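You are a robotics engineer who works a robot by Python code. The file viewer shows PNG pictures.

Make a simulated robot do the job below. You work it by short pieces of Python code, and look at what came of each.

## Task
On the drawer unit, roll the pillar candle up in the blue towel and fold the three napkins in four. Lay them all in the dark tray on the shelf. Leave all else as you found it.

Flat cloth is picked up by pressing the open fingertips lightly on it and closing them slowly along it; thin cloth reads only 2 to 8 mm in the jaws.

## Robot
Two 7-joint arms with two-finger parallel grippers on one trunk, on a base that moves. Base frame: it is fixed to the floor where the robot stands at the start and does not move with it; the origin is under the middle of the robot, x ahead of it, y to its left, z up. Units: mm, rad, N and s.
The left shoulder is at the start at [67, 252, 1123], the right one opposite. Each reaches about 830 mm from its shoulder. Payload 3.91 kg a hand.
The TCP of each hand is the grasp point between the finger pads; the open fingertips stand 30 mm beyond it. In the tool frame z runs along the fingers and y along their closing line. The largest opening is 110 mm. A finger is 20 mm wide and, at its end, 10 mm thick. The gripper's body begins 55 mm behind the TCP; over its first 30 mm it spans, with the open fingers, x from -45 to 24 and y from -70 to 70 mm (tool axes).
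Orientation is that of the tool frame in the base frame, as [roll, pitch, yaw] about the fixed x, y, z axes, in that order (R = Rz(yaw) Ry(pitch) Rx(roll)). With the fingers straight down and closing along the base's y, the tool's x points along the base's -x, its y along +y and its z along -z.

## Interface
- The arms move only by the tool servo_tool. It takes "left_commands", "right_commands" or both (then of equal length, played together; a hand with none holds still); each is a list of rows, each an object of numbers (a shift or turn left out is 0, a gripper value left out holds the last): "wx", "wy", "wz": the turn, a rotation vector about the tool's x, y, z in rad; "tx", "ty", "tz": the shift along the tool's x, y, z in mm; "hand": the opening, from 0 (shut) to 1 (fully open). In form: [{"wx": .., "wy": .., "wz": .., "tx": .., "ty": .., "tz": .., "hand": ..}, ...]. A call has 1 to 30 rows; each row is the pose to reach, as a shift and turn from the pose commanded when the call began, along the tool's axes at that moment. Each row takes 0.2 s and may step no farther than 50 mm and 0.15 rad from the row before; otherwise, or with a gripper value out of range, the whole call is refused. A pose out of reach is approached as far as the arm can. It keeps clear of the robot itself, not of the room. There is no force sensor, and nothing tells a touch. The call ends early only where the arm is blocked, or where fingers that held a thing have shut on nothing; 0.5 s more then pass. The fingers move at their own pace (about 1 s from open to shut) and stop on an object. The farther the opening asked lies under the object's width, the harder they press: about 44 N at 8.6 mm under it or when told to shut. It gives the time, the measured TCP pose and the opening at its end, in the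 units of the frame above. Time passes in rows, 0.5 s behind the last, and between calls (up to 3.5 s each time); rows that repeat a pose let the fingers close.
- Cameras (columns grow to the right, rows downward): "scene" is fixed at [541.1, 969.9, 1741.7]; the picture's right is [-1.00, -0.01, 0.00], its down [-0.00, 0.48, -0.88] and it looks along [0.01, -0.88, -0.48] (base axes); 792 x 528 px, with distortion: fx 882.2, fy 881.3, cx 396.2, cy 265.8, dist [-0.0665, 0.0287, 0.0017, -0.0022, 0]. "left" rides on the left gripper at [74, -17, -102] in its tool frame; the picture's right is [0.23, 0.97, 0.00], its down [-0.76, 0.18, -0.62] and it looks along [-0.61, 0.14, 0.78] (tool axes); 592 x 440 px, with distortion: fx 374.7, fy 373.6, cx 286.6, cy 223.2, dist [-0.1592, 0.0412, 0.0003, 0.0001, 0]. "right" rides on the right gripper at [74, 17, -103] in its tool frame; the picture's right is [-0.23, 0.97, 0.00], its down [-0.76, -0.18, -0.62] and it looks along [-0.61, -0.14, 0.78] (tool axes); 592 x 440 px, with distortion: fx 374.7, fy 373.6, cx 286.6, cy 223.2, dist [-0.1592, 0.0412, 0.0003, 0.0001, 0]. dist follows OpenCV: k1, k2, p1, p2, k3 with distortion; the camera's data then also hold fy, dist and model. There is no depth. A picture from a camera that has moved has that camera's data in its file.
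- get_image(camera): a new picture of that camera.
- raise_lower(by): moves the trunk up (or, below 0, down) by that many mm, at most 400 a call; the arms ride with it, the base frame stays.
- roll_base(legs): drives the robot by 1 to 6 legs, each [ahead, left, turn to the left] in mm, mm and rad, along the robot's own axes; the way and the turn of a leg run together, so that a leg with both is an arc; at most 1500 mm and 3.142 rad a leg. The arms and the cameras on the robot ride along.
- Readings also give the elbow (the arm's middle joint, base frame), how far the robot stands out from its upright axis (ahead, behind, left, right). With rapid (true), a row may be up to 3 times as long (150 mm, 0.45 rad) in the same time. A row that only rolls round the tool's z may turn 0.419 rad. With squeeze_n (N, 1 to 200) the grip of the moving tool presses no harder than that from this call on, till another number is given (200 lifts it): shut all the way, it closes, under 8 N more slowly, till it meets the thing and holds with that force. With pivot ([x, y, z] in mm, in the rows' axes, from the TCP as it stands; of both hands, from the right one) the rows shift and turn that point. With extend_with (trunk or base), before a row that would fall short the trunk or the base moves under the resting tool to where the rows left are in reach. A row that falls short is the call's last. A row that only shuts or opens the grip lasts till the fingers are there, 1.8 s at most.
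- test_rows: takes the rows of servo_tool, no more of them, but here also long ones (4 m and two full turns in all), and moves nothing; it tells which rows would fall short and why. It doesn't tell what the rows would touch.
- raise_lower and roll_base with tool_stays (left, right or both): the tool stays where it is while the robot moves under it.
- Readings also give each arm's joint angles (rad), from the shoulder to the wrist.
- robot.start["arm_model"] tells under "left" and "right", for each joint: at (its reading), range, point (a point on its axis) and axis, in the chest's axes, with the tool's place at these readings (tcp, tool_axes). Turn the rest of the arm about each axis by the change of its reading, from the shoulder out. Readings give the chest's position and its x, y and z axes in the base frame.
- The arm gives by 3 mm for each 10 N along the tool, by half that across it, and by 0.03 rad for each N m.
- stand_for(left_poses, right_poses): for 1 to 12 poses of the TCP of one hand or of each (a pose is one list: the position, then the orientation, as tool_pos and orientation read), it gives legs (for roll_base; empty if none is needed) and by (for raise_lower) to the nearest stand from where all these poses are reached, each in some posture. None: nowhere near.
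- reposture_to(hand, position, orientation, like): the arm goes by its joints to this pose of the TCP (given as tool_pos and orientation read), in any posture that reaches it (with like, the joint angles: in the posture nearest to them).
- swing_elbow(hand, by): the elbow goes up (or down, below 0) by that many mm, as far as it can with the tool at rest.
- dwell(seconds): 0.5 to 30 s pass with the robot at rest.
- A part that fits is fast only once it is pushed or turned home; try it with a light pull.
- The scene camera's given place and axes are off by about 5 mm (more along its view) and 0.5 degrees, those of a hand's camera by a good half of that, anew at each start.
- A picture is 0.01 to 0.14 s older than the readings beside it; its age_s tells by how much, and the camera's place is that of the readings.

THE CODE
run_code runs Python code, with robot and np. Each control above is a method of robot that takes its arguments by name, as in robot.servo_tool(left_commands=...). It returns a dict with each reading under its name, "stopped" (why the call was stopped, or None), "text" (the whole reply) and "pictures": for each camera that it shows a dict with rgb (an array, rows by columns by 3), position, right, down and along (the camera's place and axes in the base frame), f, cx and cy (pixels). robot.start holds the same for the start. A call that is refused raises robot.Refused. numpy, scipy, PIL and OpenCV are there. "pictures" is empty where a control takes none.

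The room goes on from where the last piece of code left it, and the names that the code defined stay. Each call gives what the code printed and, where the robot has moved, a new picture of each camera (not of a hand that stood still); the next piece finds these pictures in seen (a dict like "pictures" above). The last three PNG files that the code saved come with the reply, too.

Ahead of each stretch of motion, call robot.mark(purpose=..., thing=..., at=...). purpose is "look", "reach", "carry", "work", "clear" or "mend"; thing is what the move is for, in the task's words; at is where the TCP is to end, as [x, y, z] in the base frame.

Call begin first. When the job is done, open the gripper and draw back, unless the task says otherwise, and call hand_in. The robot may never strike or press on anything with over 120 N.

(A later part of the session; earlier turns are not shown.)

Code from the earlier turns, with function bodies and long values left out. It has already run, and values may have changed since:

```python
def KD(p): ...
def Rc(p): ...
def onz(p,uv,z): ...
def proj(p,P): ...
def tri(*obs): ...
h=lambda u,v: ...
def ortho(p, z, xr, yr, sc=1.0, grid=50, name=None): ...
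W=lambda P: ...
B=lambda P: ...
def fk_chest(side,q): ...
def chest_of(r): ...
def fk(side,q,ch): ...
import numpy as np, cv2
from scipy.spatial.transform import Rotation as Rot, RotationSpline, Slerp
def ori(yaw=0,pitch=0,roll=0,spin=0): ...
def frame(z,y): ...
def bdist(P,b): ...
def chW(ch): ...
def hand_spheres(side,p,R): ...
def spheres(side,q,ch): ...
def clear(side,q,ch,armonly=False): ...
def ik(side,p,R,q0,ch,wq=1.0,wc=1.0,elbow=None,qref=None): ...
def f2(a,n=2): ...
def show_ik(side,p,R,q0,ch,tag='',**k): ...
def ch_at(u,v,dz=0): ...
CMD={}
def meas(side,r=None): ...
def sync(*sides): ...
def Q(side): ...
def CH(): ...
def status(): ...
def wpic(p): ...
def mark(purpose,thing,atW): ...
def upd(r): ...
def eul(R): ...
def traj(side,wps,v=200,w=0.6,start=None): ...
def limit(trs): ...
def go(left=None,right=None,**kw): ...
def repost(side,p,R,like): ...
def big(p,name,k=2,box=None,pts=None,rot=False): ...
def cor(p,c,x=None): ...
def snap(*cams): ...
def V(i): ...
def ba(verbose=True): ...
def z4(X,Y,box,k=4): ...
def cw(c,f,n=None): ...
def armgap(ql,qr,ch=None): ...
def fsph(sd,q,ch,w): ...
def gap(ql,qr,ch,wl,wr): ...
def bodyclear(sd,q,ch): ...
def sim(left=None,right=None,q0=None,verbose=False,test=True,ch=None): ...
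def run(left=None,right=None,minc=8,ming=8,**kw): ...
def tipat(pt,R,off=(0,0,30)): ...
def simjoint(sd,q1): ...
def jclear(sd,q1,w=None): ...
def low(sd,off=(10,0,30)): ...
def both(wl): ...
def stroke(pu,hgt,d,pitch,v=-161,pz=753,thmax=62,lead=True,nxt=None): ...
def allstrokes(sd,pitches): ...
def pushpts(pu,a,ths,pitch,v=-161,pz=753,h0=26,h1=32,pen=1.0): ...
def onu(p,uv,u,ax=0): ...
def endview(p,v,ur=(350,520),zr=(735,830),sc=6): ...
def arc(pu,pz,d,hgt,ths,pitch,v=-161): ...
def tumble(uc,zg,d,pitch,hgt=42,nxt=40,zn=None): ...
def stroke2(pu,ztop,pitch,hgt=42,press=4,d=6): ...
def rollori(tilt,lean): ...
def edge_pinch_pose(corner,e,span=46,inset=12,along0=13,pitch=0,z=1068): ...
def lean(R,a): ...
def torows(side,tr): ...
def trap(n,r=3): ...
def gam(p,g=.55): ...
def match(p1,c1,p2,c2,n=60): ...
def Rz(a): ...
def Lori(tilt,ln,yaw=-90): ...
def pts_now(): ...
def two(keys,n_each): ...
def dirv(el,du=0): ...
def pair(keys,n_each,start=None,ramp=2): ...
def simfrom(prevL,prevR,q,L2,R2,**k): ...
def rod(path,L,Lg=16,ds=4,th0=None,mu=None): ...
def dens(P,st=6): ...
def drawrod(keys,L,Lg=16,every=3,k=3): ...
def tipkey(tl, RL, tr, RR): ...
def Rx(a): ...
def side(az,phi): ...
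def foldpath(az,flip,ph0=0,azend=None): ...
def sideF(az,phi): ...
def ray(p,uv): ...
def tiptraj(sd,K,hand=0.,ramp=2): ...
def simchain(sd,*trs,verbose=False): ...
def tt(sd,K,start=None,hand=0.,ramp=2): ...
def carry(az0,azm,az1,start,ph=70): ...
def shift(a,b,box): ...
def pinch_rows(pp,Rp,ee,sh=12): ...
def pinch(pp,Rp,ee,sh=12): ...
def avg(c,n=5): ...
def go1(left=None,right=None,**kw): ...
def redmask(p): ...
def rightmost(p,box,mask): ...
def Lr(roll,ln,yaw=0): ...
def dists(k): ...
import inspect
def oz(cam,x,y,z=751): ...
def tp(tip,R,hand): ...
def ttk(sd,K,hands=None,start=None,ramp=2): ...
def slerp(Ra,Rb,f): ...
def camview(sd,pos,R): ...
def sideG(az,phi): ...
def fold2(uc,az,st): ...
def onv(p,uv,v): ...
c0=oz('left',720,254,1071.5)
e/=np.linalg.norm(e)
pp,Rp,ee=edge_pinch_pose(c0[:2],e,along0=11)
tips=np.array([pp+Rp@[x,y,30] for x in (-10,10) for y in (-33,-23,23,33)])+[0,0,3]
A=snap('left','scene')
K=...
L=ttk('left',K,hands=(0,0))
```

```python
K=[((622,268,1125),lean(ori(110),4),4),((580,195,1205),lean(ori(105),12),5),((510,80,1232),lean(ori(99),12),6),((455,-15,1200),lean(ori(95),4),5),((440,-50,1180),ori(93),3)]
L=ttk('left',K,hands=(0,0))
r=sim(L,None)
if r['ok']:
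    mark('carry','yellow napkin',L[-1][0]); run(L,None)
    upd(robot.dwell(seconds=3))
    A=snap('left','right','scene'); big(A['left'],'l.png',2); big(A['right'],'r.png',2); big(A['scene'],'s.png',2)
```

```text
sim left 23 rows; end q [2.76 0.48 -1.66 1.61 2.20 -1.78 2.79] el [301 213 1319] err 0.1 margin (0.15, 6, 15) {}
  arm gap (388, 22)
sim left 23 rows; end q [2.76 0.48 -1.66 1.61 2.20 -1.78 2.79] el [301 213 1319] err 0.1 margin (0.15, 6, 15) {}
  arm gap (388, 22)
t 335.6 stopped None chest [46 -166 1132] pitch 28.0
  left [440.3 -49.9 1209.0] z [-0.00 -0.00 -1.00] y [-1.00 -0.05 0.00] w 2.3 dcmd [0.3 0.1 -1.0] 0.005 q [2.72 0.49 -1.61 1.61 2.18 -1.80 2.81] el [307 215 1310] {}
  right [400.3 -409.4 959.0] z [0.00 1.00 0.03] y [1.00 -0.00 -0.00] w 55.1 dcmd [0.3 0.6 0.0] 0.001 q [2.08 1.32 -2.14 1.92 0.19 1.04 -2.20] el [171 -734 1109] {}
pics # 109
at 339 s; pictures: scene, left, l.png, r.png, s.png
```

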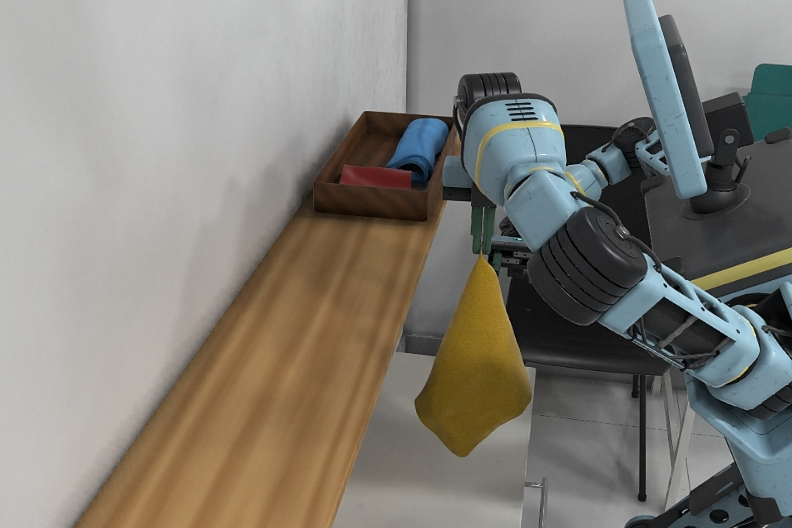

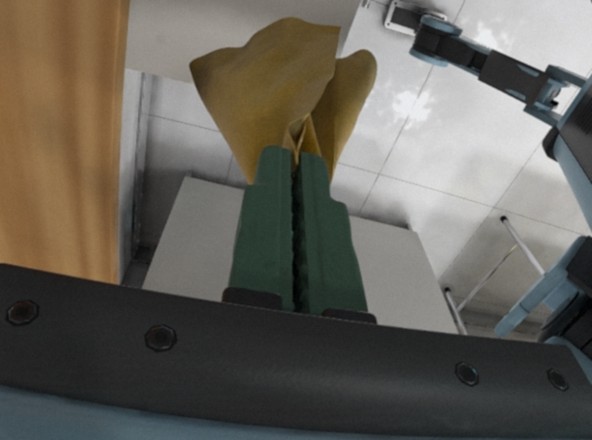

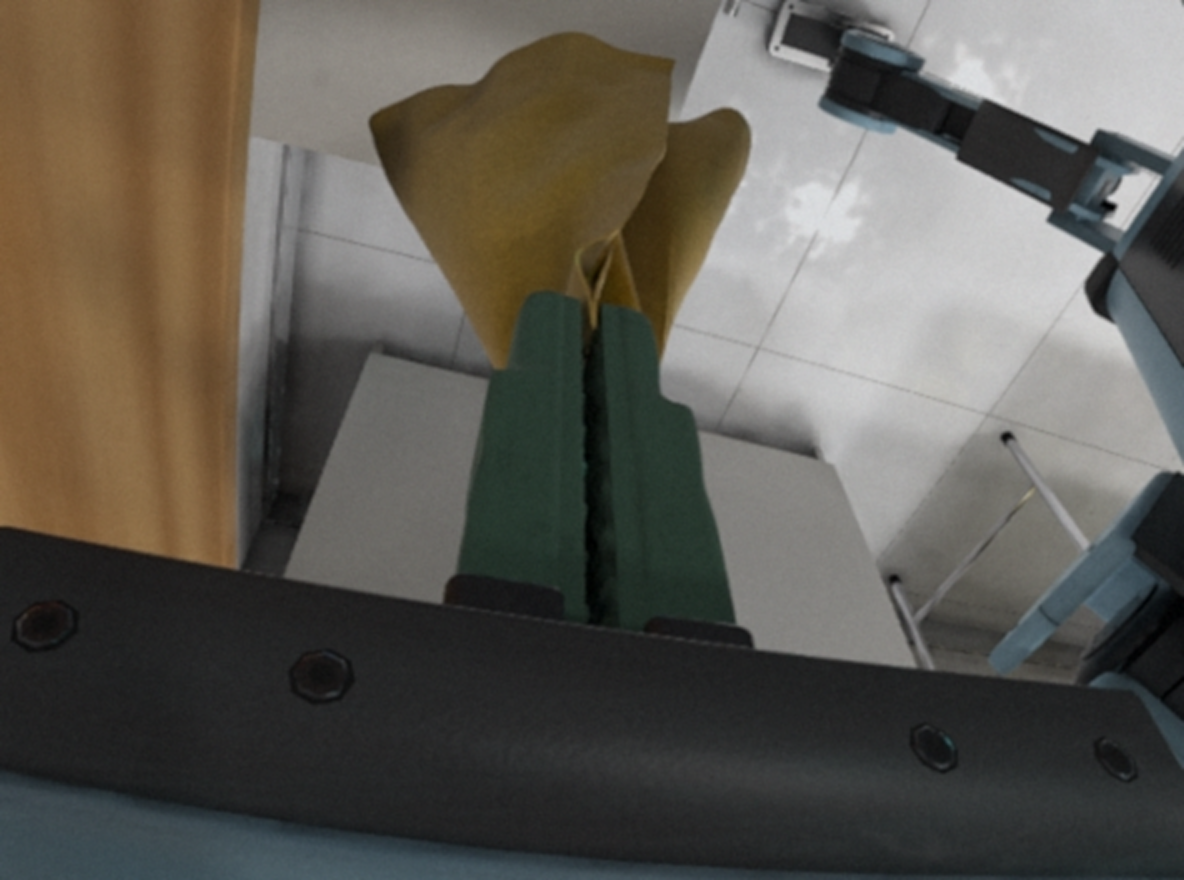

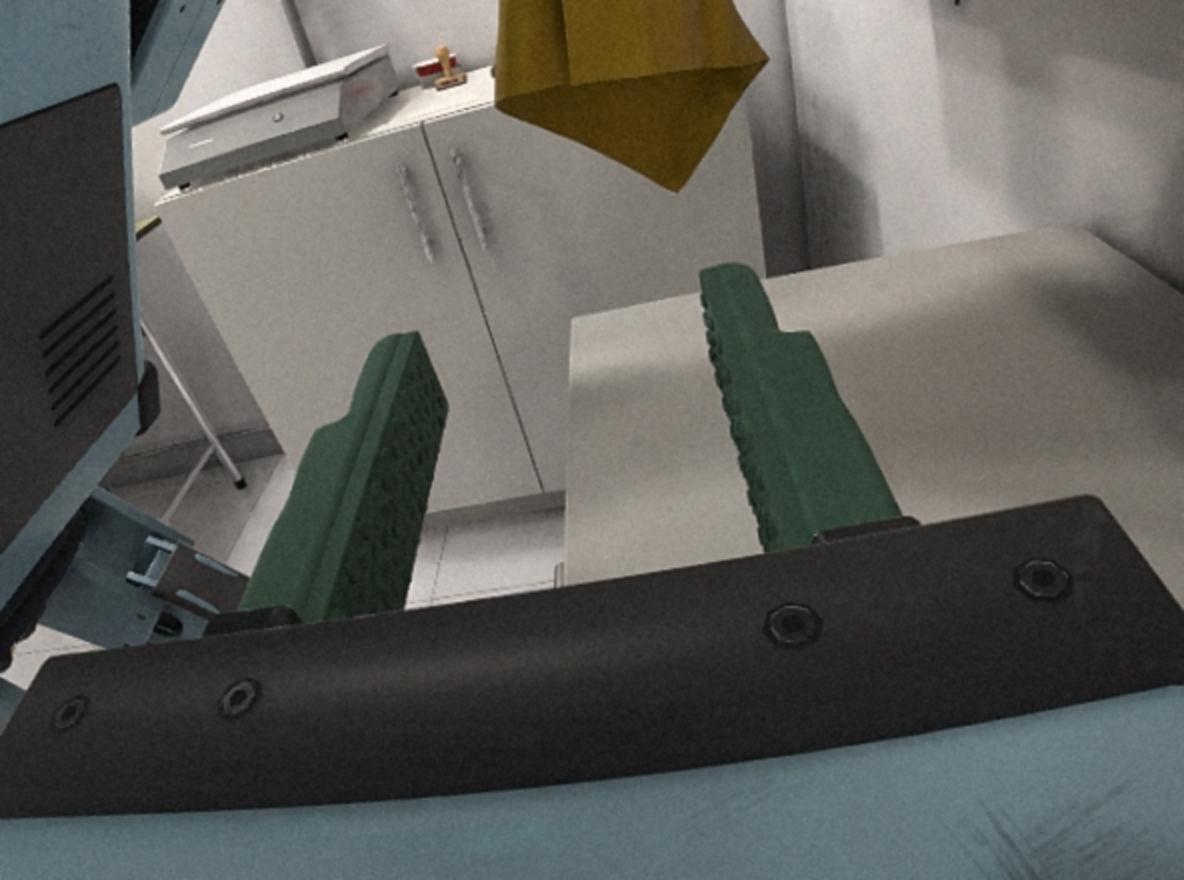

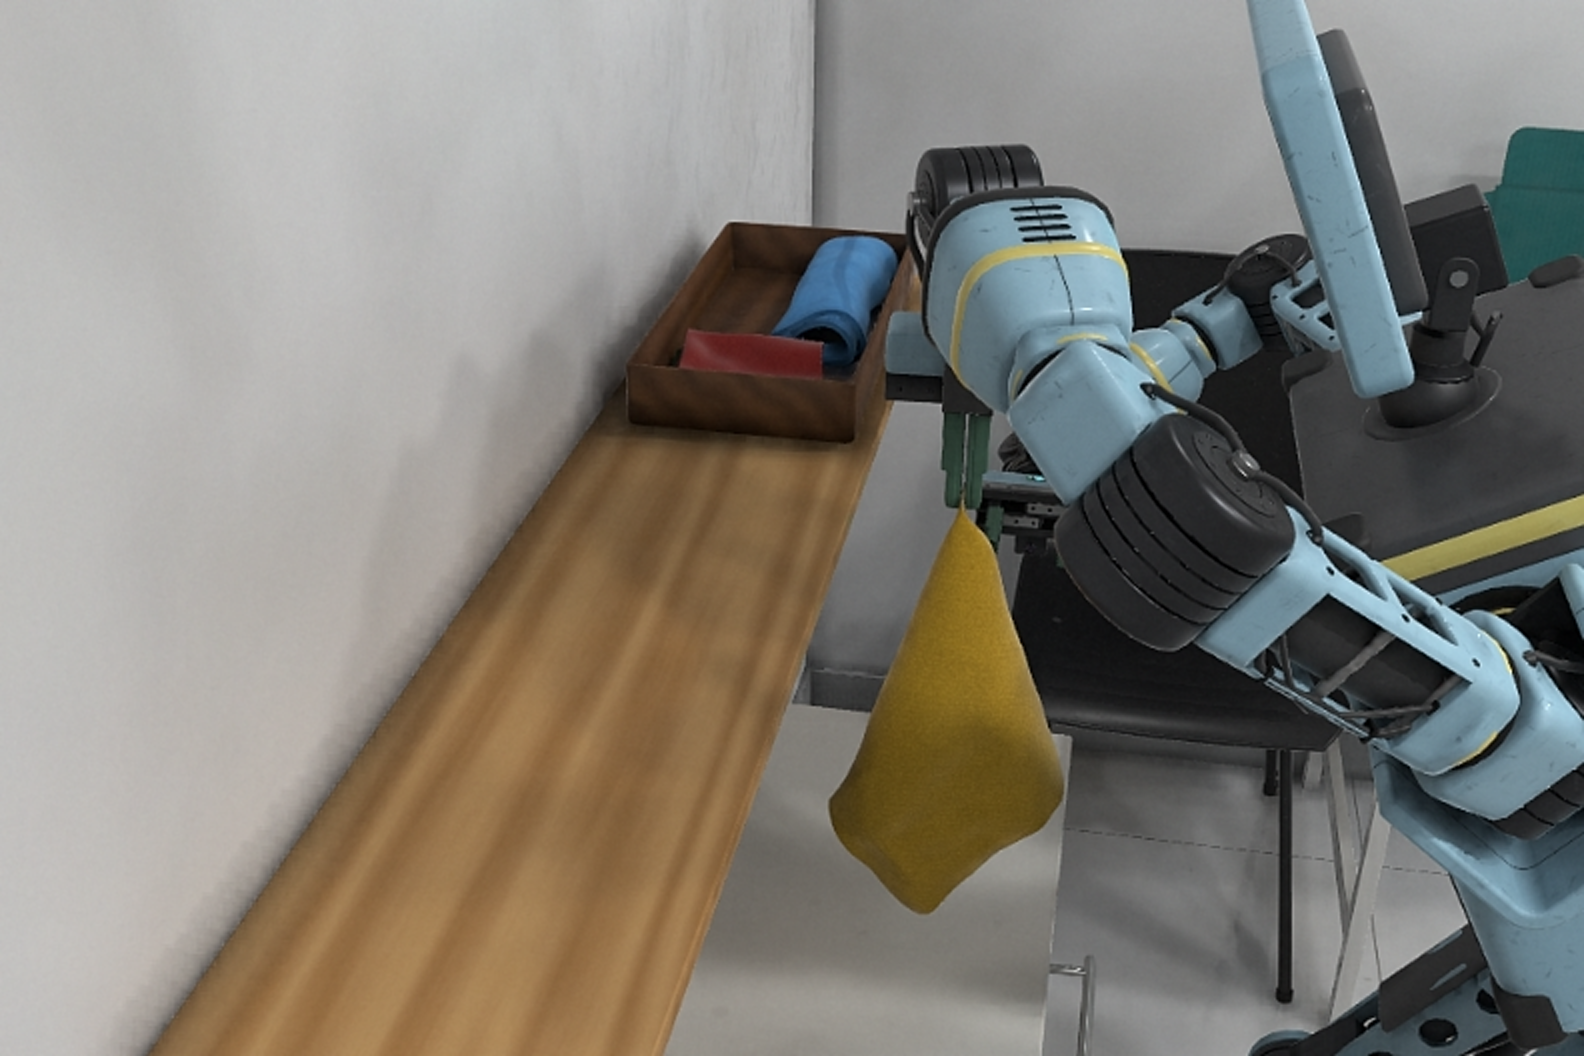

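```python
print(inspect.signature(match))
A0=A; A=snap('left','right','scene')
print('corner',tri((A['left'],h(672,60)),(A['right'],h(570,85))))
print('side+u',tri((A['left'],h(371,120)),(A['right'],h(768,60)),(A['scene'],h(829,806))))
print('side-u',tri((A['left'],h(740,113)),(A['right'],h(496,105))))
big(gam(A['right'],.6),'r.png',6,box=(235,0,400,110)); big(gam(A['left'],.7),'l.png',5,box=(175,5,390,175))
print(np.abs(A['left']['rgb'].astype(float)-A0['left']['rgb']).mean())
```

```text
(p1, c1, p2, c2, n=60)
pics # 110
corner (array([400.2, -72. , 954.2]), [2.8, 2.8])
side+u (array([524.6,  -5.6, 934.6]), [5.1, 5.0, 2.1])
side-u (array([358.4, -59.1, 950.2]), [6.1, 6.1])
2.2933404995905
at 343 s; pictures: r.png, l.png
```

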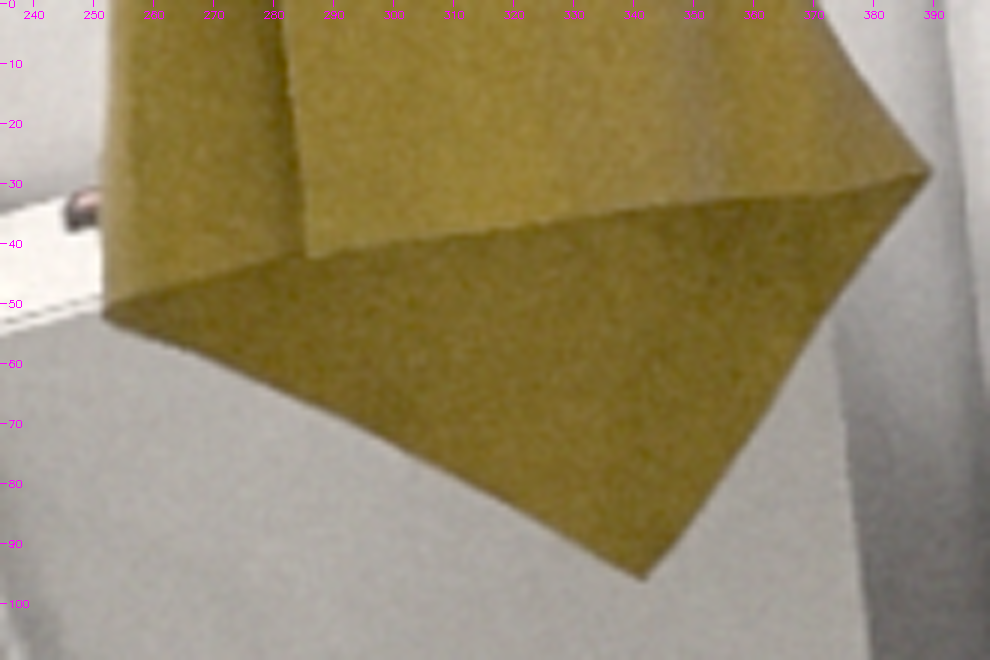

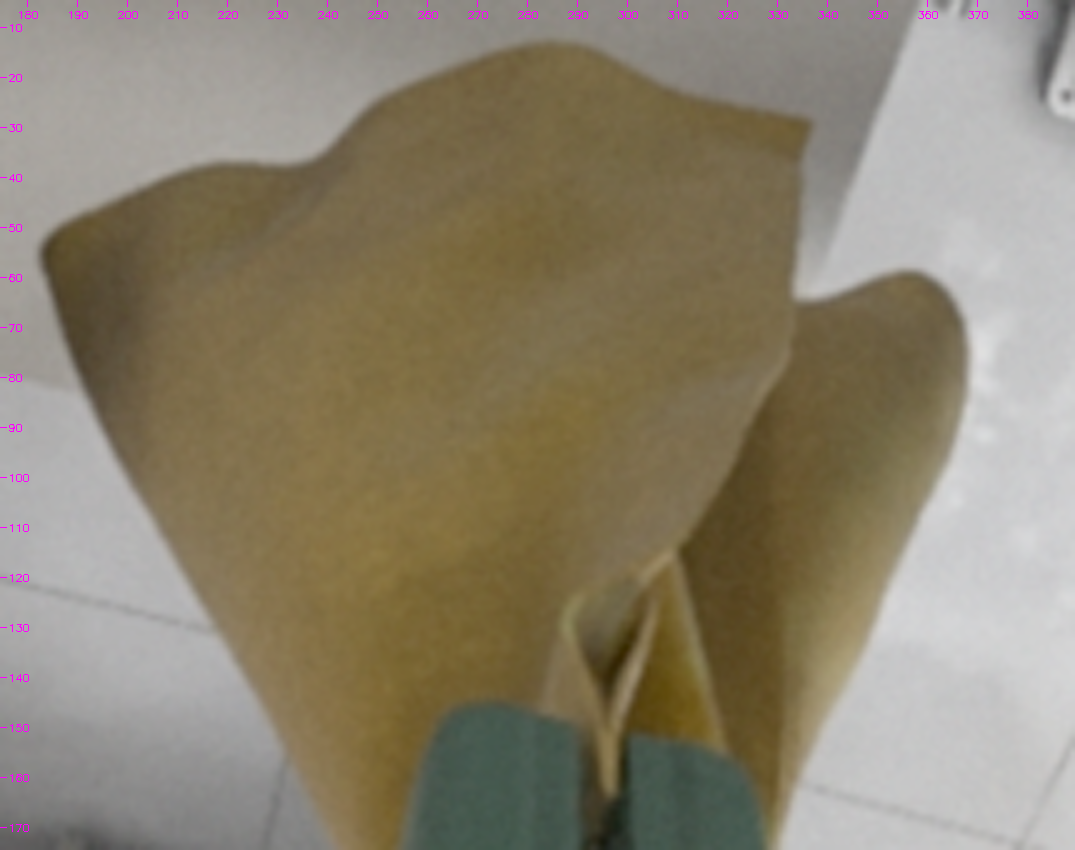

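```python
cl=[(337,29),(325,26.5),(310,23),(298,16),(287,13),(275,15),(262,20),(250,25),(238,36)]
cr=[(285.7,42.5),(300,40),(320,37.5),(340,34.5),(360,32.5),(375,31),(389,28.5)]
try:
    M=match(A['left'],cl,A['right'],cr); print(np.round(np.array(M[0] if isinstance(M,tuple) else M),0)[::4])
except Exception as e: print('err',e)
for px in cl+[(333,65),(345,63),(357,59),(366,67),(368,80),(184,54)]:
    print(px,[np.round(onz(A['left'],np.array(px,float),z))[:2].tolist() for z in (954,945)])
print([j['range'] for j in robot.start['arm_model']['left']['joints']] if 'joints' in robot.start['arm_model']['left'] else robot.start['arm_model']['left'])
for pos in ((440,60,1180),(440,130,1180),(470,130,1180),(470,180,1180)):
  for yaw in (125,135):
    print(pos,yaw,end=' '); sim(ttk('left',[(pos,ori(yaw),10)],hands=(0,0)),None,test=False)
```

```text
(337, 29) [289 42] [402 -73 954] [0.1 0.1]
(325, 26.5) [298 40] [412 -72 953] [0.4 0.4]
(310, 23) [310 39] [426 -70 952] [0.2 0.2]
(298, 16) [321 37] [438 -73 951] [0.2 0.2]
(287, 13) [329 36] [447 -73 950] [0.2 0.2]
(275, 15) [338 35] [457 -68 949] [0.1 0.1]
(262, 20) [347 34] [467 -61 946] [0.4 0.4]
(250, 25) [354 33] [476 -53 944] [0.2 0.2]
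(238, 36) [359 33] [484 -40 941] [0.1 0.1]
err loop of ufunc does not support argument 0 of type NoneType which has no callable rint method
(337, 29) [[402.0, -73.0], [401.0, -72.0]]
(325, 26.5) [[413.0, -72.0], [412.0, -71.0]]
(310, 23) [[426.0, -71.0], [425.0, -70.0]]
(298, 16) [[438.0, -73.0], [437.0, -72.0]]
(287, 13) [[448.0, -73.0], [447.0, -72.0]]
(275, 15) [[457.0, -69.0], [457.0, -68.0]]
(262, 20) [[467.0, -62.0], [467.0, -60.0]]
(250, 25) [[476.0, -55.0], [476.0, -53.0]]
(238, 36) [[484.0, -43.0], [484.0, -41.0]]
(333, 65) [[395.0, -42.0], [393.0, -40.0]]
(345, 63) [[385.0, -47.0], [383.0, -45.0]]
(357, 59) [[376.0, -54.0], [374.0, -52.0]]
(366, 67) [[365.0, -49.0], [363.0, -47.0]]
(368, 80) [[359.0, -38.0], [356.0, -36.0]]
(184, 54) [[528.0, -15.0], [530.0, -13.0]]
{'at': [2.94908, 0.40631, -1.75702, 1.21353, -0.84806, 2.01359, -2.25182], 'range': [[-1.15192, 2.96706], [-0.40143, 2.56563], [-2.56563, 2.56563], [0.03491, 2.51327], [-2.86234, 2.86234], [-2.00713, 2.00713], [-3.00197, 3.00197]], 'point': [[20.0, 182.0, 0.0], [20.0, 252.0, 0.0], [37.6, 291.5, 90.0], [86.2, 356.5, 310.4], [118.1, 307.5, 395.0], [181.0, 159.7, 528.5], [206.9, 160.1, 480.0]], 'axis': [[0.0, -1.0, 0.0], [-0.9815, 0.0, 0.1914], [-0.1758, -0.3952, -0.9016], [0.9505, 0.1701, -0.2599], [-0.3014, 0.7075, -0.6392], [0.6851, 0.627, 0.3709], [-0.4701, -0.0084, 0.8826]], 'slides': [False, False, False, False, False, False, False], 'tcp': [270.4, 161.3, 360.8], 'tool_axes': [[-0.8826, 0.0034, -0.4701], [-0.001, 1.0, 0.009], [0.4701, 0.0084, -0.8826]]}
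(440, 60, 1180) 125 sim left 10 rows; end q [2.96 0.69 -1.98 1.63 2.26 -1.76 2.99] el [243 278 1328] err 15.9 margin (0.01, 7, 5) {}
  arm gap (391, 0)
(440, 60, 1180) 135 sim left 10 rows; end q [2.96 0.64 -2.05 1.51 2.30 -1.77 2.99] el [250 264 1334] err 39.8 margin (0.01, 7, 4) {}
  arm gap (391, 0)
(440, 130, 1180) 125 sim left 10 rows; end q [2.93 0.87 -1.90 1.69 2.16 -1.86 2.99] el [222 323 1296] err 0.1 margin (0.01, 7, 7) {}
  arm gap (393, 0)
(440, 130, 1180) 135 sim left 10 rows; end q [2.96 0.83 -1.99 1.58 2.18 -1.85 2.99] el [225 314 1305] err 23.5 margin (0.01, 7, 4) {}
  arm gap (393, 0)
(470, 130, 1180) 125 sim left 10 rows; end q [2.86 0.82 -1.87 1.57 2.11 -1.87 2.94] el [242 309 1294] err 0.0 margin (0.06, 7, 9) {}
  arm gap (393, 0)
(470, 130, 1180) 135 sim left 10 rows; end q [2.96 0.77 -2.04 1.52 2.18 -1.81 2.99] el [234 299 1314] err 10.8 margin (0.01, 7, 5) {}
  arm gap (393, 0)
(470, 180, 1180) 125 sim left 10 rows; end q [2.85 0.91 -1.85 1.54 2.05 -1.93 2.83] el [230 330 1278] err 0.0 margin (0.07, 6, 9) {}
  arm gap (395, 0)
(470, 180, 1180) 135 sim left 10 rows; end q [2.90 0.90 -1.92 1.54 2.07 -1.90 2.99] el [225 328 1286] err 0.1 margin (0.01, 7, 8) {}
  arm gap (395, 0)
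at 343 s; pictures: none, as the robot has not moved
```

```python
def Rzd(a): return Rot.from_euler('z',a,degrees=True).as_matrix()
print(np.round(Rz(30),2))
def flap(ltip,yaw):
    M=Rzd(yaw-93); c=np.array(ltip)+M@(np.array([402,-73,954.])-[440,-50,1179]); return c,M@np.array([1.,0,0])
for ltip,yaw,azs in (((470,170,1180),130,(37,47)),((480,130,1180),128,(35,45)),((485,60,1180),118,(25,35)),((485,0,1180),110,(17,27))):
    c,d=flap(ltip,yaw)
    Lx=ttk('left',[(ltip,ori(yaw),14)],hands=(0,0))
    for az in azs:
        Rg=Rzd(az-90)@rollori(96,0); g=c+d*22+[0,0,13]; pre=g-Rg[:,2]*60
        Rx_=ttk('right',[((410,-230,962),Rzd((az-90)/2)@rollori(94,0),7),(pre,Rg,7)],hands=(.5,.25))
        Rx_+=ttk('right',[(g,Rg,3)],start=Rx_[-1])
        print(ltip,yaw,az,np.round(g)); sim(Lx+[Lx[-1]]*3,Rx_,test=False)
```

```text
[[ 0.9 -0.5  0. ]
 [ 0.5  0.9  0. ]
 [ 0.   0.   1. ]]
(470, 170, 1180) 130 37 [471. 142. 968.]
sim left 20 rows; end q [2.88 0.89 -1.89 1.55 2.07 -1.91 2.93] el [229 326 1285] err 0.0 margin (0.07, 7, 19) {}
sim right 20 rows; end q [0.90 -0.39 -1.12 1.45 -0.97 -0.64 -2.10] el [193 -266 854] err 0.8 margin (0.01, 7, 5) {'body': (10, 15)}
  arm gap (196, 19)
(470, 170, 1180) 130 47 [471. 142. 968.]
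sim left 20 rows; end q [2.88 0.89 -1.89 1.55 2.07 -1.91 2.93] el [229 326 1285] err 0.0 margin (0.07, 7, 19) {}
sim right 20 rows; end q [0.82 -0.38 -0.98 1.51 -0.57 -0.40 -2.56] el [176 -271 844] err 0.8 margin (0.01, 7, 6) {'body': (59, 16)}
  arm gap (198, 19)
(480, 130, 1180) 128 35 [480. 102. 968.]
sim left 20 rows; end q [2.87 0.79 -1.91 1.53 2.12 -1.85 2.96] el [245 303 1300] err 0.0 margin (0.04, 7, 16) {}
sim right 20 rows; end q [0.72 -0.39 -0.97 1.58 -0.91 -0.52 -2.37] el [148 -268 836] err 1.0 margin (0.01, 7, 5) {'body': (4, 16)}
  arm gap (196, 19)
(480, 130, 1180) 128 45 [480. 102. 968.]
sim left 19 rows; end q [2.87 0.79 -1.91 1.53 2.12 -1.85 2.96] el [245 303 1300] err 0.0 margin (0.04, 7, 15) {}
sim right 19 rows; end q [0.80 -0.30 -0.95 1.63 -0.50 -0.44 -2.61] el [175 -297 831] err 0.8 margin (0.01, 7, 6) {'body': (69, 15)}
  arm gap (198, 18)
(485, 60, 1180) 118 25 [480.  32. 968.]
sim left 17 rows; end q [2.84 0.65 -1.86 1.52 2.17 -1.80 2.91] el [271 265 1314] err 0.0 margin (0.09, 7, 13) {}
sim right 17 rows; end q [0.56 -0.36 -0.92 1.76 -1.05 -0.58 -2.40] el [104 -280 821] err 1.3 margin (0.01, 7, 5) {'body': (-45, 13)}
  arm gap (196, 16)
(485, 60, 1180) 118 35 [480.  32. 968.]
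sim left 17 rows; end q [2.84 0.65 -1.86 1.52 2.17 -1.80 2.91] el [271 265 1314] err 0.0 margin (0.09, 7, 13) {}
sim right 17 rows; end q [0.63 -0.26 -0.90 1.82 -0.66 -0.51 -2.63] el [128 -311 812] err 1.0 margin (0.01, 7, 5) {'body': (29, 13)}
  arm gap (198, 16)
(485, 0, 1180) 110 17 [476. -27. 968.]
sim left 17 rows; end q [2.80 0.52 -1.82 1.49 2.19 -1.77 2.87] el [291 227 1322] err 0.0 margin (0.13, 7, 13) {}
sim right 17 rows; end q [0.46 -0.32 -0.89 1.89 -1.16 -0.62 -2.39] el [74 -292 813] err 1.2 margin (0.01, 7, 4) {'body': (-59, 13)}
  arm gap (196, 16)
(485, 0, 1180) 110 27 [476. -27. 968.]
sim left 17 rows; end q [2.80 0.52 -1.82 1.49 2.19 -1.77 2.87] el [291 227 1322] err 0.0 margin (0.13, 7, 13) {}
sim right 17 rows; end q [0.50 -0.23 -0.85 1.97 -0.77 -0.54 -2.64] el [88 -321 803] err 1.2 margin (0.01, 7, 5) {'body': (1, 13)}
  arm gap (198, 16)
at 343 s; pictures: none, as the robot has not moved
```

```python
ltip=(480,130,1180); yaw=128; c,d=flap(ltip,yaw); az=47
Rg=Rzd(az-90)@rollori(96,0); g=c+d*22+[0,0,13]; pre=g-Rg[:,2]*85; print(g,pre)
Lx=ttk('left',[(ltip,ori(yaw),13)],hands=(0,0))
def Rq(az,t,ln=0): return Rzd(az-90)@rollori(t,ln)
for name,K in dict(a=[((420,-230,962),Rq(70,94),7),(pre,Rg,9)],
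                   b=[((430,-230,962),Rq(55,94),7),(pre,Rg,9)],
                   c=[((410,-130,962),Rq(88,94),9),(pre,Rg,8)],
                   d=[((420,-200,940),Rq(70,108),8),(pre,Rg,9)],
                   e=[((420,-200,980),Rq(70,80),8),(pre,Rg,9)]).items():
    Rx_=ttk('right',K,hands=(.5,.27))
    print(name); r=sim(Lx+[Lx[-1]]*(len(Rx_)-len(Lx)),Rx_,test=False)
sim(None,ttk('right',[((420,-230,962),Rq(70,94),7),(pre,Rg,9)],hands=(.5,.27)),verbose=True,test=False)
```

```text
[480.1 102.  968. ] [422.4  40.2 959.1]
a
sim left 16 rows; end q [2.87 0.79 -1.91 1.53 2.12 -1.85 2.96] el [245 303 1299] err 0.0 margin (0.04, 7, 12) {}
sim right 16 rows; end q [0.65 -0.11 -0.99 1.95 -0.39 -0.49 -2.73] el [132 -358 800] err 0.5 margin (0.02, 7, 6) {'body': (79, 15)}
  arm gap (235, 15)
b
sim left 16 rows; end q [2.87 0.79 -1.91 1.53 2.12 -1.85 2.96] el [245 303 1299] err 0.0 margin (0.04, 7, 12) {}
sim right 16 rows; end q [0.65 -0.10 -1.00 1.95 -0.40 -0.50 -2.73] el [132 -359 801] err 1.1 margin (0.01, 7, 5) {'body': (79, 15)}
  arm gap (235, 15)
c
sim left 17 rows; end q [2.87 0.79 -1.91 1.53 2.12 -1.85 2.96] el [245 303 1300] err 0.0 margin (0.04, 7, 12) {}
sim right 17 rows; end q [0.65 -0.10 -1.00 1.95 -0.40 -0.50 -2.73] el [132 -359 801] err 0.2 margin (0.26, 7, 14) {'unit': (76, 12), 'body': (79, 16)}
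  arm gap (235, 16)
d
sim left 17 rows; end q [2.87 0.79 -1.91 1.53 2.12 -1.85 2.96] el [245 303 1300] err 0.0 margin (0.04, 7, 12) {}
sim right 17 rows; end q [0.64 -0.11 -0.99 1.95 -0.39 -0.49 -2.75] el [130 -357 800] err 0.3 margin (0.01, 7, 6) {'unit': (60, 9), 'body': (78, 16)}
  arm gap (235, 16)
e
sim left 17 rows; end q [2.87 0.79 -1.91 1.53 2.12 -1.85 2.96] el [245 303 1300] err 0.0 margin (0.04, 7, 12) {}
sim right 17 rows; end q [0.94 0.04 -1.24 1.95 -0.65 -0.68 -2.17] el [219 -403 827] err 0.2 margin (0.14, 4, 8) {'unit': (72, 14)}
  arm gap (235, 16)
0 right [401 -403 959] [2.08 1.32 -2.13 1.94 0.21 1.01 -2.22] [171 -734 1108] 0.0 {}
1 right [403 -389 959] [2.06 1.31 -2.12 1.98 0.25 0.93 -2.26] [174 -733 1106] 0.0 {}
2 right [405 -366 960] [2.02 1.29 -2.10 2.04 0.33 0.81 -2.34] [181 -731 1103] 0.0 {}
3 right [408 -342 960] [1.97 1.26 -2.05 2.09 0.44 0.70 -2.45] [190 -727 1097] 0.1 {}
4 right [409 -317 960] [1.89 1.22 -1.98 2.15 0.58 0.58 -2.59] [200 -722 1087] 0.1 {}
5 right [410 -290 960] [1.76 1.18 -1.84 2.20 0.74 0.46 -2.78] [209 -715 1069] 0.1 {}
6 right [410 -262 960] [1.50 1.12 -1.56 2.24 0.89 0.30 -2.98] [210 -704 1030] 0.3 {}
7 right [409 -232 960] [1.10 0.99 -1.13 2.27 0.78 0.07 -2.97] [194 -681 961] 0.3 {}
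8 right [408 -201 960] [0.92 0.81 -0.95 2.29 0.57 -0.12 -2.89] [184 -643 906] 0.1 {}
9 right [407 -168 959] [0.85 0.65 -0.90 2.29 0.40 -0.26 -2.84] [179 -600 866] 0.1 {}
10 right [406 -134 959] [0.80 0.49 -0.90 2.26 0.23 -0.36 -2.81] [175 -554 838] 0.1 {}
11 right [405 -98 958] [0.76 0.34 -0.92 2.22 0.08 -0.44 -2.79] [169 -505 817] 0.0 {}
12 right [404 -61 958] [0.73 0.19 -0.95 2.15 -0.07 -0.49 -2.78] [160 -456 804] 0.0 {}
13 right [403 -22 957] [0.69 0.04 -0.97 2.06 -0.23 -0.50 -2.76] [147 -407 799] 0.0 {}
14 right [402 5 956] [0.66 -0.06 -0.99 1.99 -0.34 -0.50 -2.75] [137 -374 799] 0.0 {}
15 right [402 18 956] [0.65 -0.11 -0.99 1.95 -0.39 -0.49 -2.73] [132 -358 800] 0.0 {}
sim right 16 rows; end q [0.65 -0.11 -0.99 1.95 -0.39 -0.49 -2.73] el [132 -358 800] err 0.5 margin (0.02, 7, 6) {'body': (79, 15)}
  arm gap (165, 15)
at 343 s; pictures: none, as the robot has not moved
```

```python
Rx_=ttk('right',[((410,-135,962),Rq(88,94),9),(pre,Rg,9)],hands=(.5,.27))
mark('reach','yellow napkin',tipat(g,Rg))
run(Lx+[Lx[-1]]*(len(Rx_)-len(Lx)),Rx_)
upd(robot.dwell(seconds=3))
A=snap('left','right','scene'); big(A['left'],'l.png',2); big(gam(A['right'],.7),'r.png',2); big(A['scene'],'s.png',2)
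```

```text
sim left 18 rows; end q [2.87 0.79 -1.91 1.53 2.12 -1.85 2.96] el [245 303 1300] err 0.0 margin (0.04, 7, 12) {}
sim right 18 rows; end q [0.65 -0.10 -1.00 1.95 -0.40 -0.50 -2.72] el [133 -359 801] err 0.2 margin (0.25, 7, 10) {'unit': (75, 13), 'body': (79, 17)}
  arm gap (235, 17)
t 347.4 stopped None chest [46 -166 1132] pitch 28.0
  left [480.4 130.4 1209.1] z [-0.00 -0.00 -1.00] y [-0.79 -0.61 0.00] w 2.3 dcmd [0.4 0.4 -0.9] 0.005 q [2.77 0.81 -1.77 1.53 2.06 -1.92 2.99] el [256 307 1282] {}
  right [403.0 18.8 956.0] z [0.68 0.73 0.10] y [0.73 -0.68 -0.00] w 31.0 dcmd [0.9 0.4 0.0] 0.002 q [0.71 -0.07 -1.04 1.95 -0.48 -0.53 -2.58] el [151 -370 804] {}
pics # 111
at 350 s; pictures: scene, right, left, l.png, r.png, s.png
```

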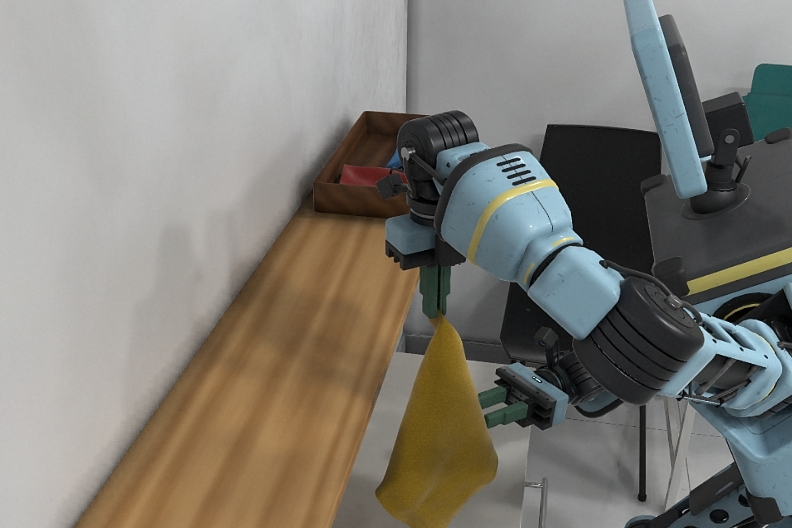

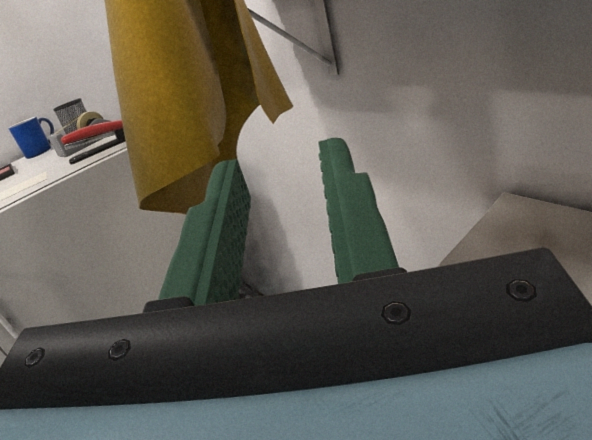

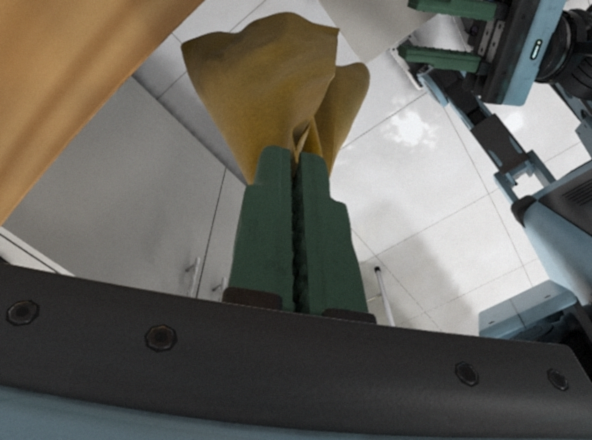

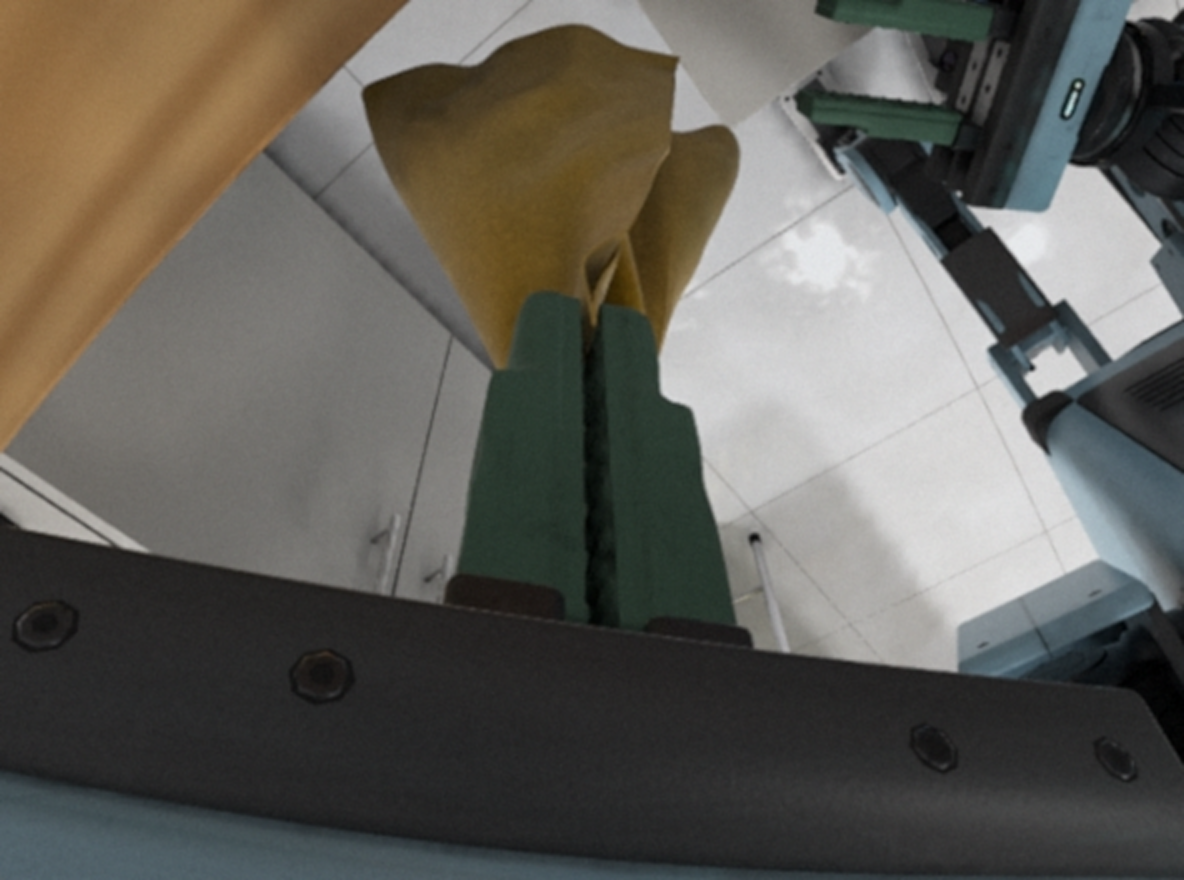

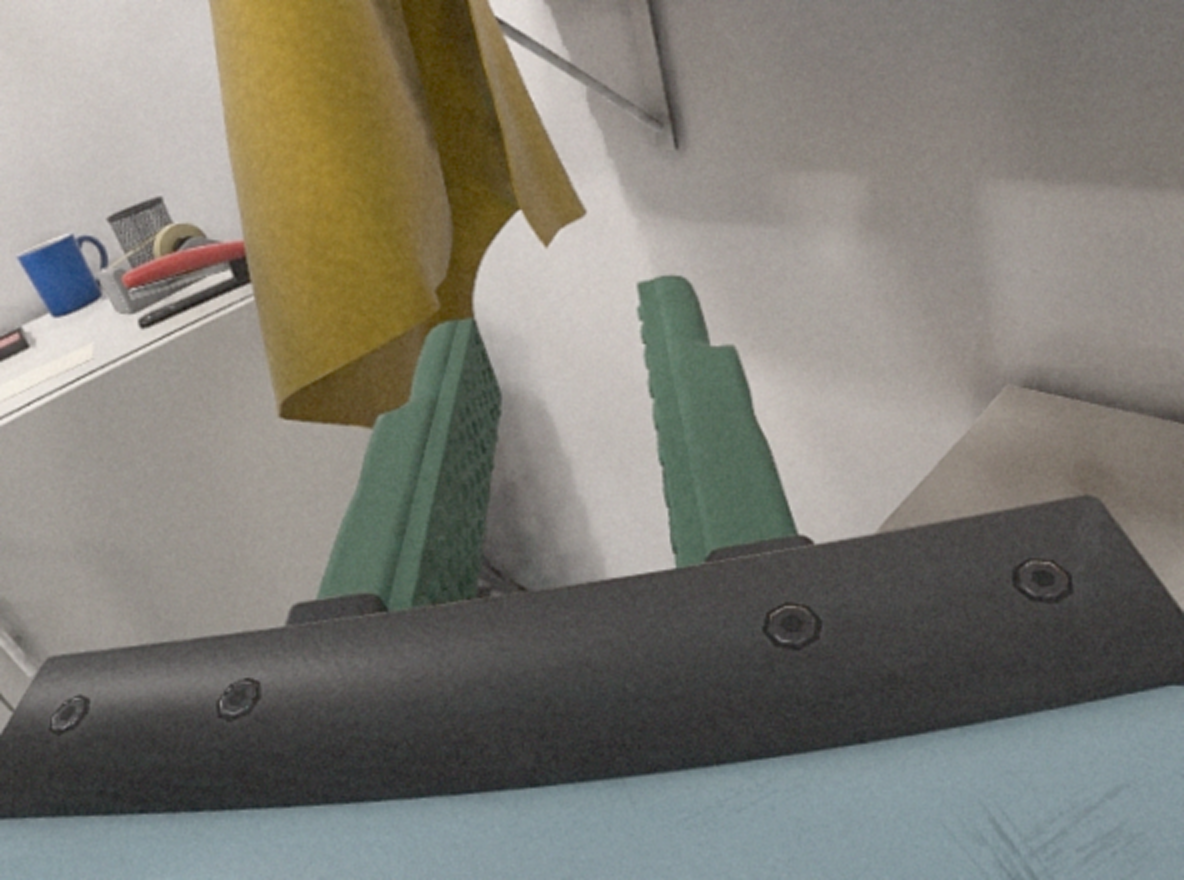

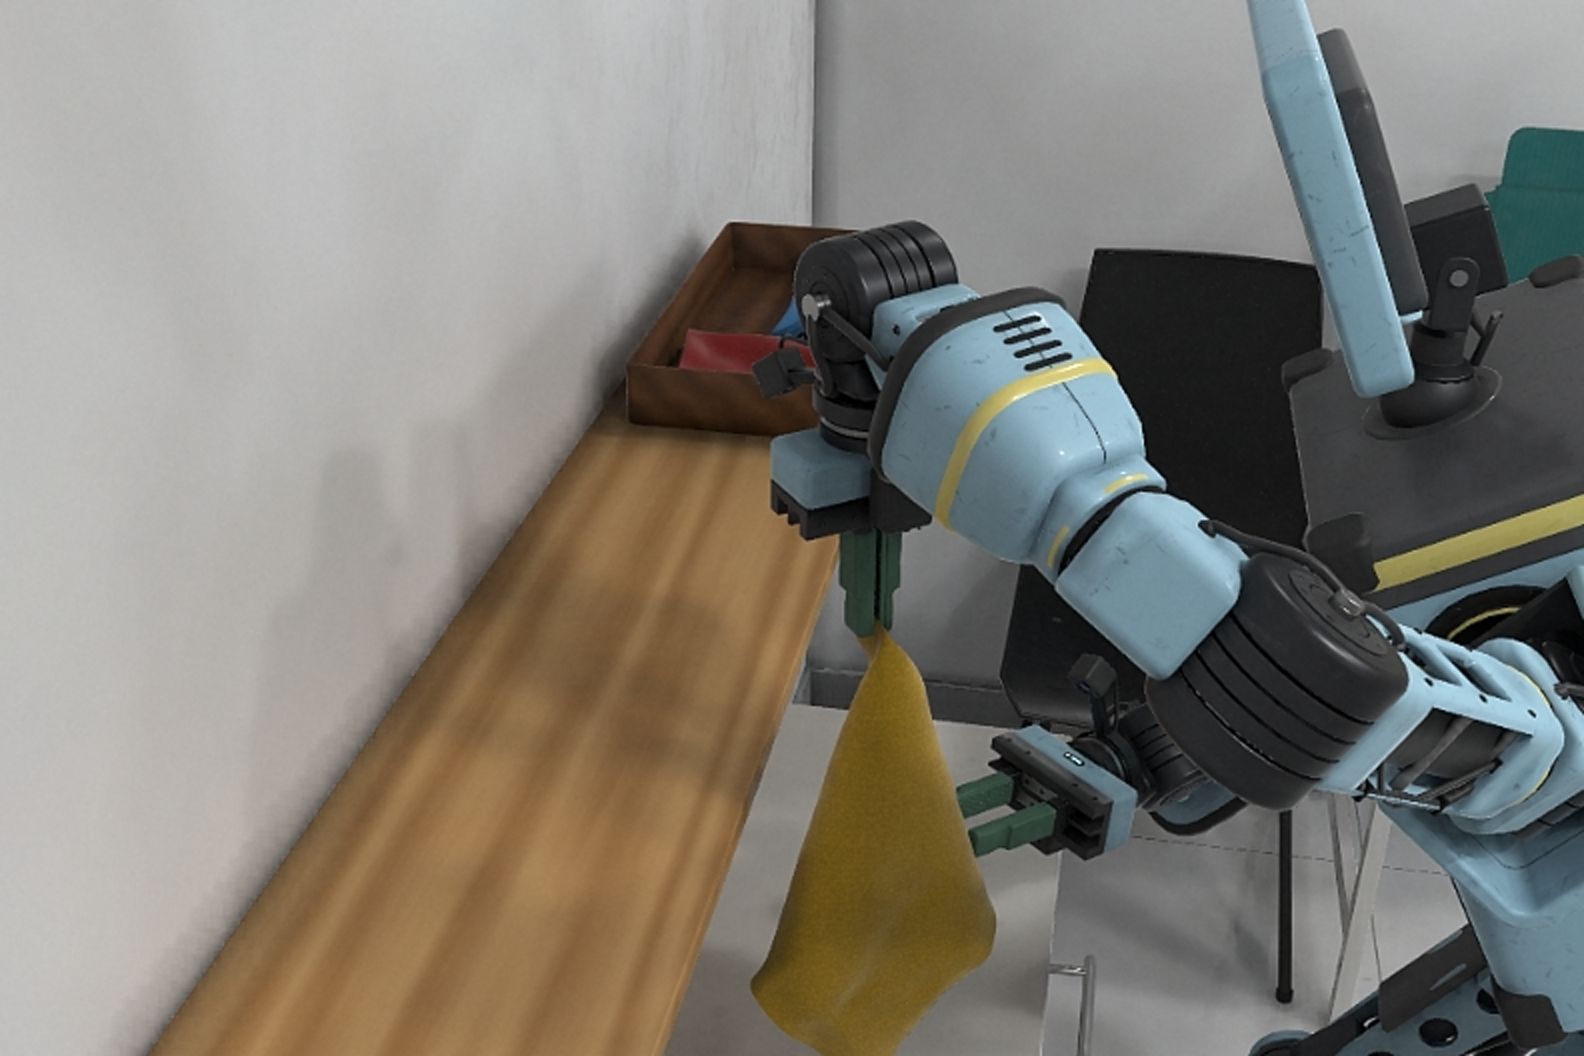

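```python
print(tri((A['left'],h(679,58)),(A['right'],h(547,247))))
A0=A; A=snap('left','right')
big(gam(A['right'],.7),'r.png',5,box=(180,20,360,200)); big(gam(A['left'],.7),'l.png',5,box=(250,0,450,120))
```

```text
(array([460.9,  89.4, 959. ]), [0.5, 0.5])
pics # 112
at 350 s; pictures: r.png, l.png
```

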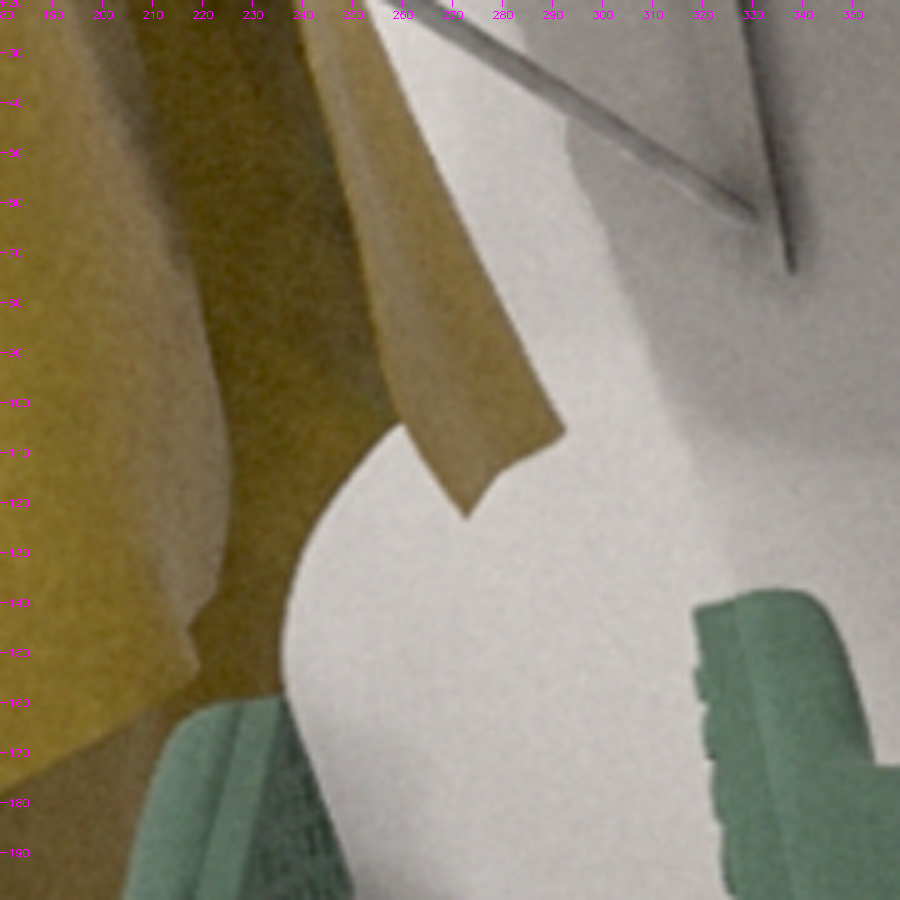

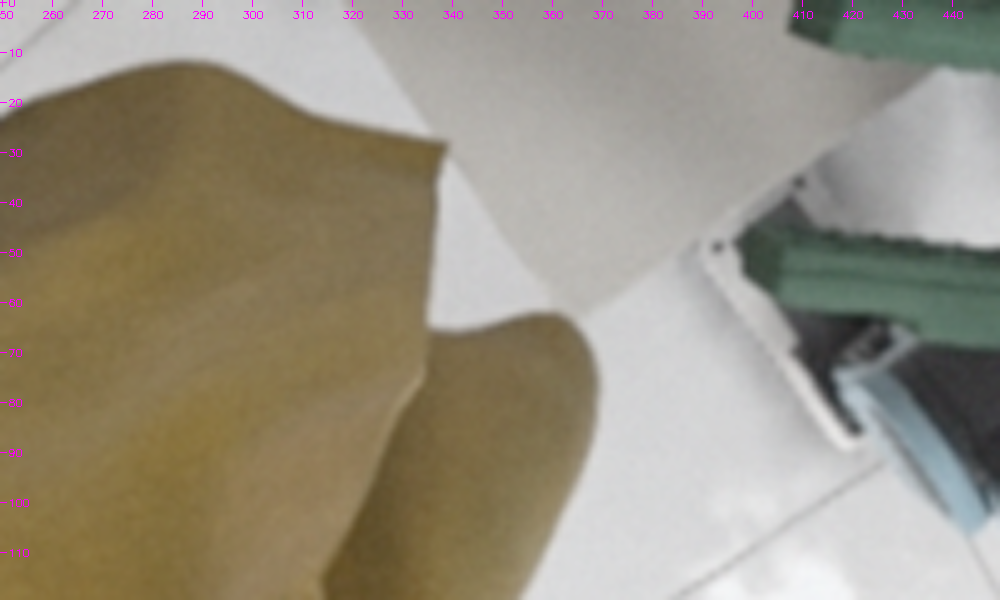

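```python
c=tri((A['left'],(339,28)),(A['right'],(273,123)))[0]; print(c)
d=np.array([np.cos(np.radians(37)),np.sin(np.radians(37)),0]); nin=np.array([-d[1],d[0],0])
g=c+d*24+[0,0,13]+nin*1.5; print(g)
R=ttk('right',[(g-Rg[:,2]*30,Rg,3),(g,Rg,2)],hands=(.27,.25))
R+=[tp(g,Rg,.12),tp(g,Rg,0),tp(g,Rg,0)]
run(None,R)
A=snap('left','right'); big(A['left'],'l.png',2); big(gam(A['right'],.7),'r.png',2)
```

```text
[461.2  89.4 959.1]
[479.5 105.  972.1]
sim right 8 rows; end q [0.92 -0.23 -1.04 1.63 -0.53 -0.48 -2.43] el [209 -317 839] err 0.0 margin (0.16, 2, 4) {}
  arm gap (193, 7)
t 352.9 stopped None chest [46 -166 1132] pitch 28.0
  left [480.5 130.6 1208.8] z [-0.00 -0.00 -1.00] y [-0.79 -0.61 0.00] w 2.3 dcmd [0.5 0.6 -1.2] 0.005 q [2.77 0.81 -1.77 1.53 2.06 -1.92 2.99] el [256 307 1282] {}
  right [460.1 84.1 969.5] z [0.68 0.73 0.10] y [0.73 -0.68 0.00] w 1.7 dcmd [1.0 0.9 0.5] 0.002 q [0.92 -0.24 -1.04 1.63 -0.52 -0.48 -2.44] el [209 -315 840] {}
pics # 113
at 353 s; pictures: scene, right, l.png, r.png
```

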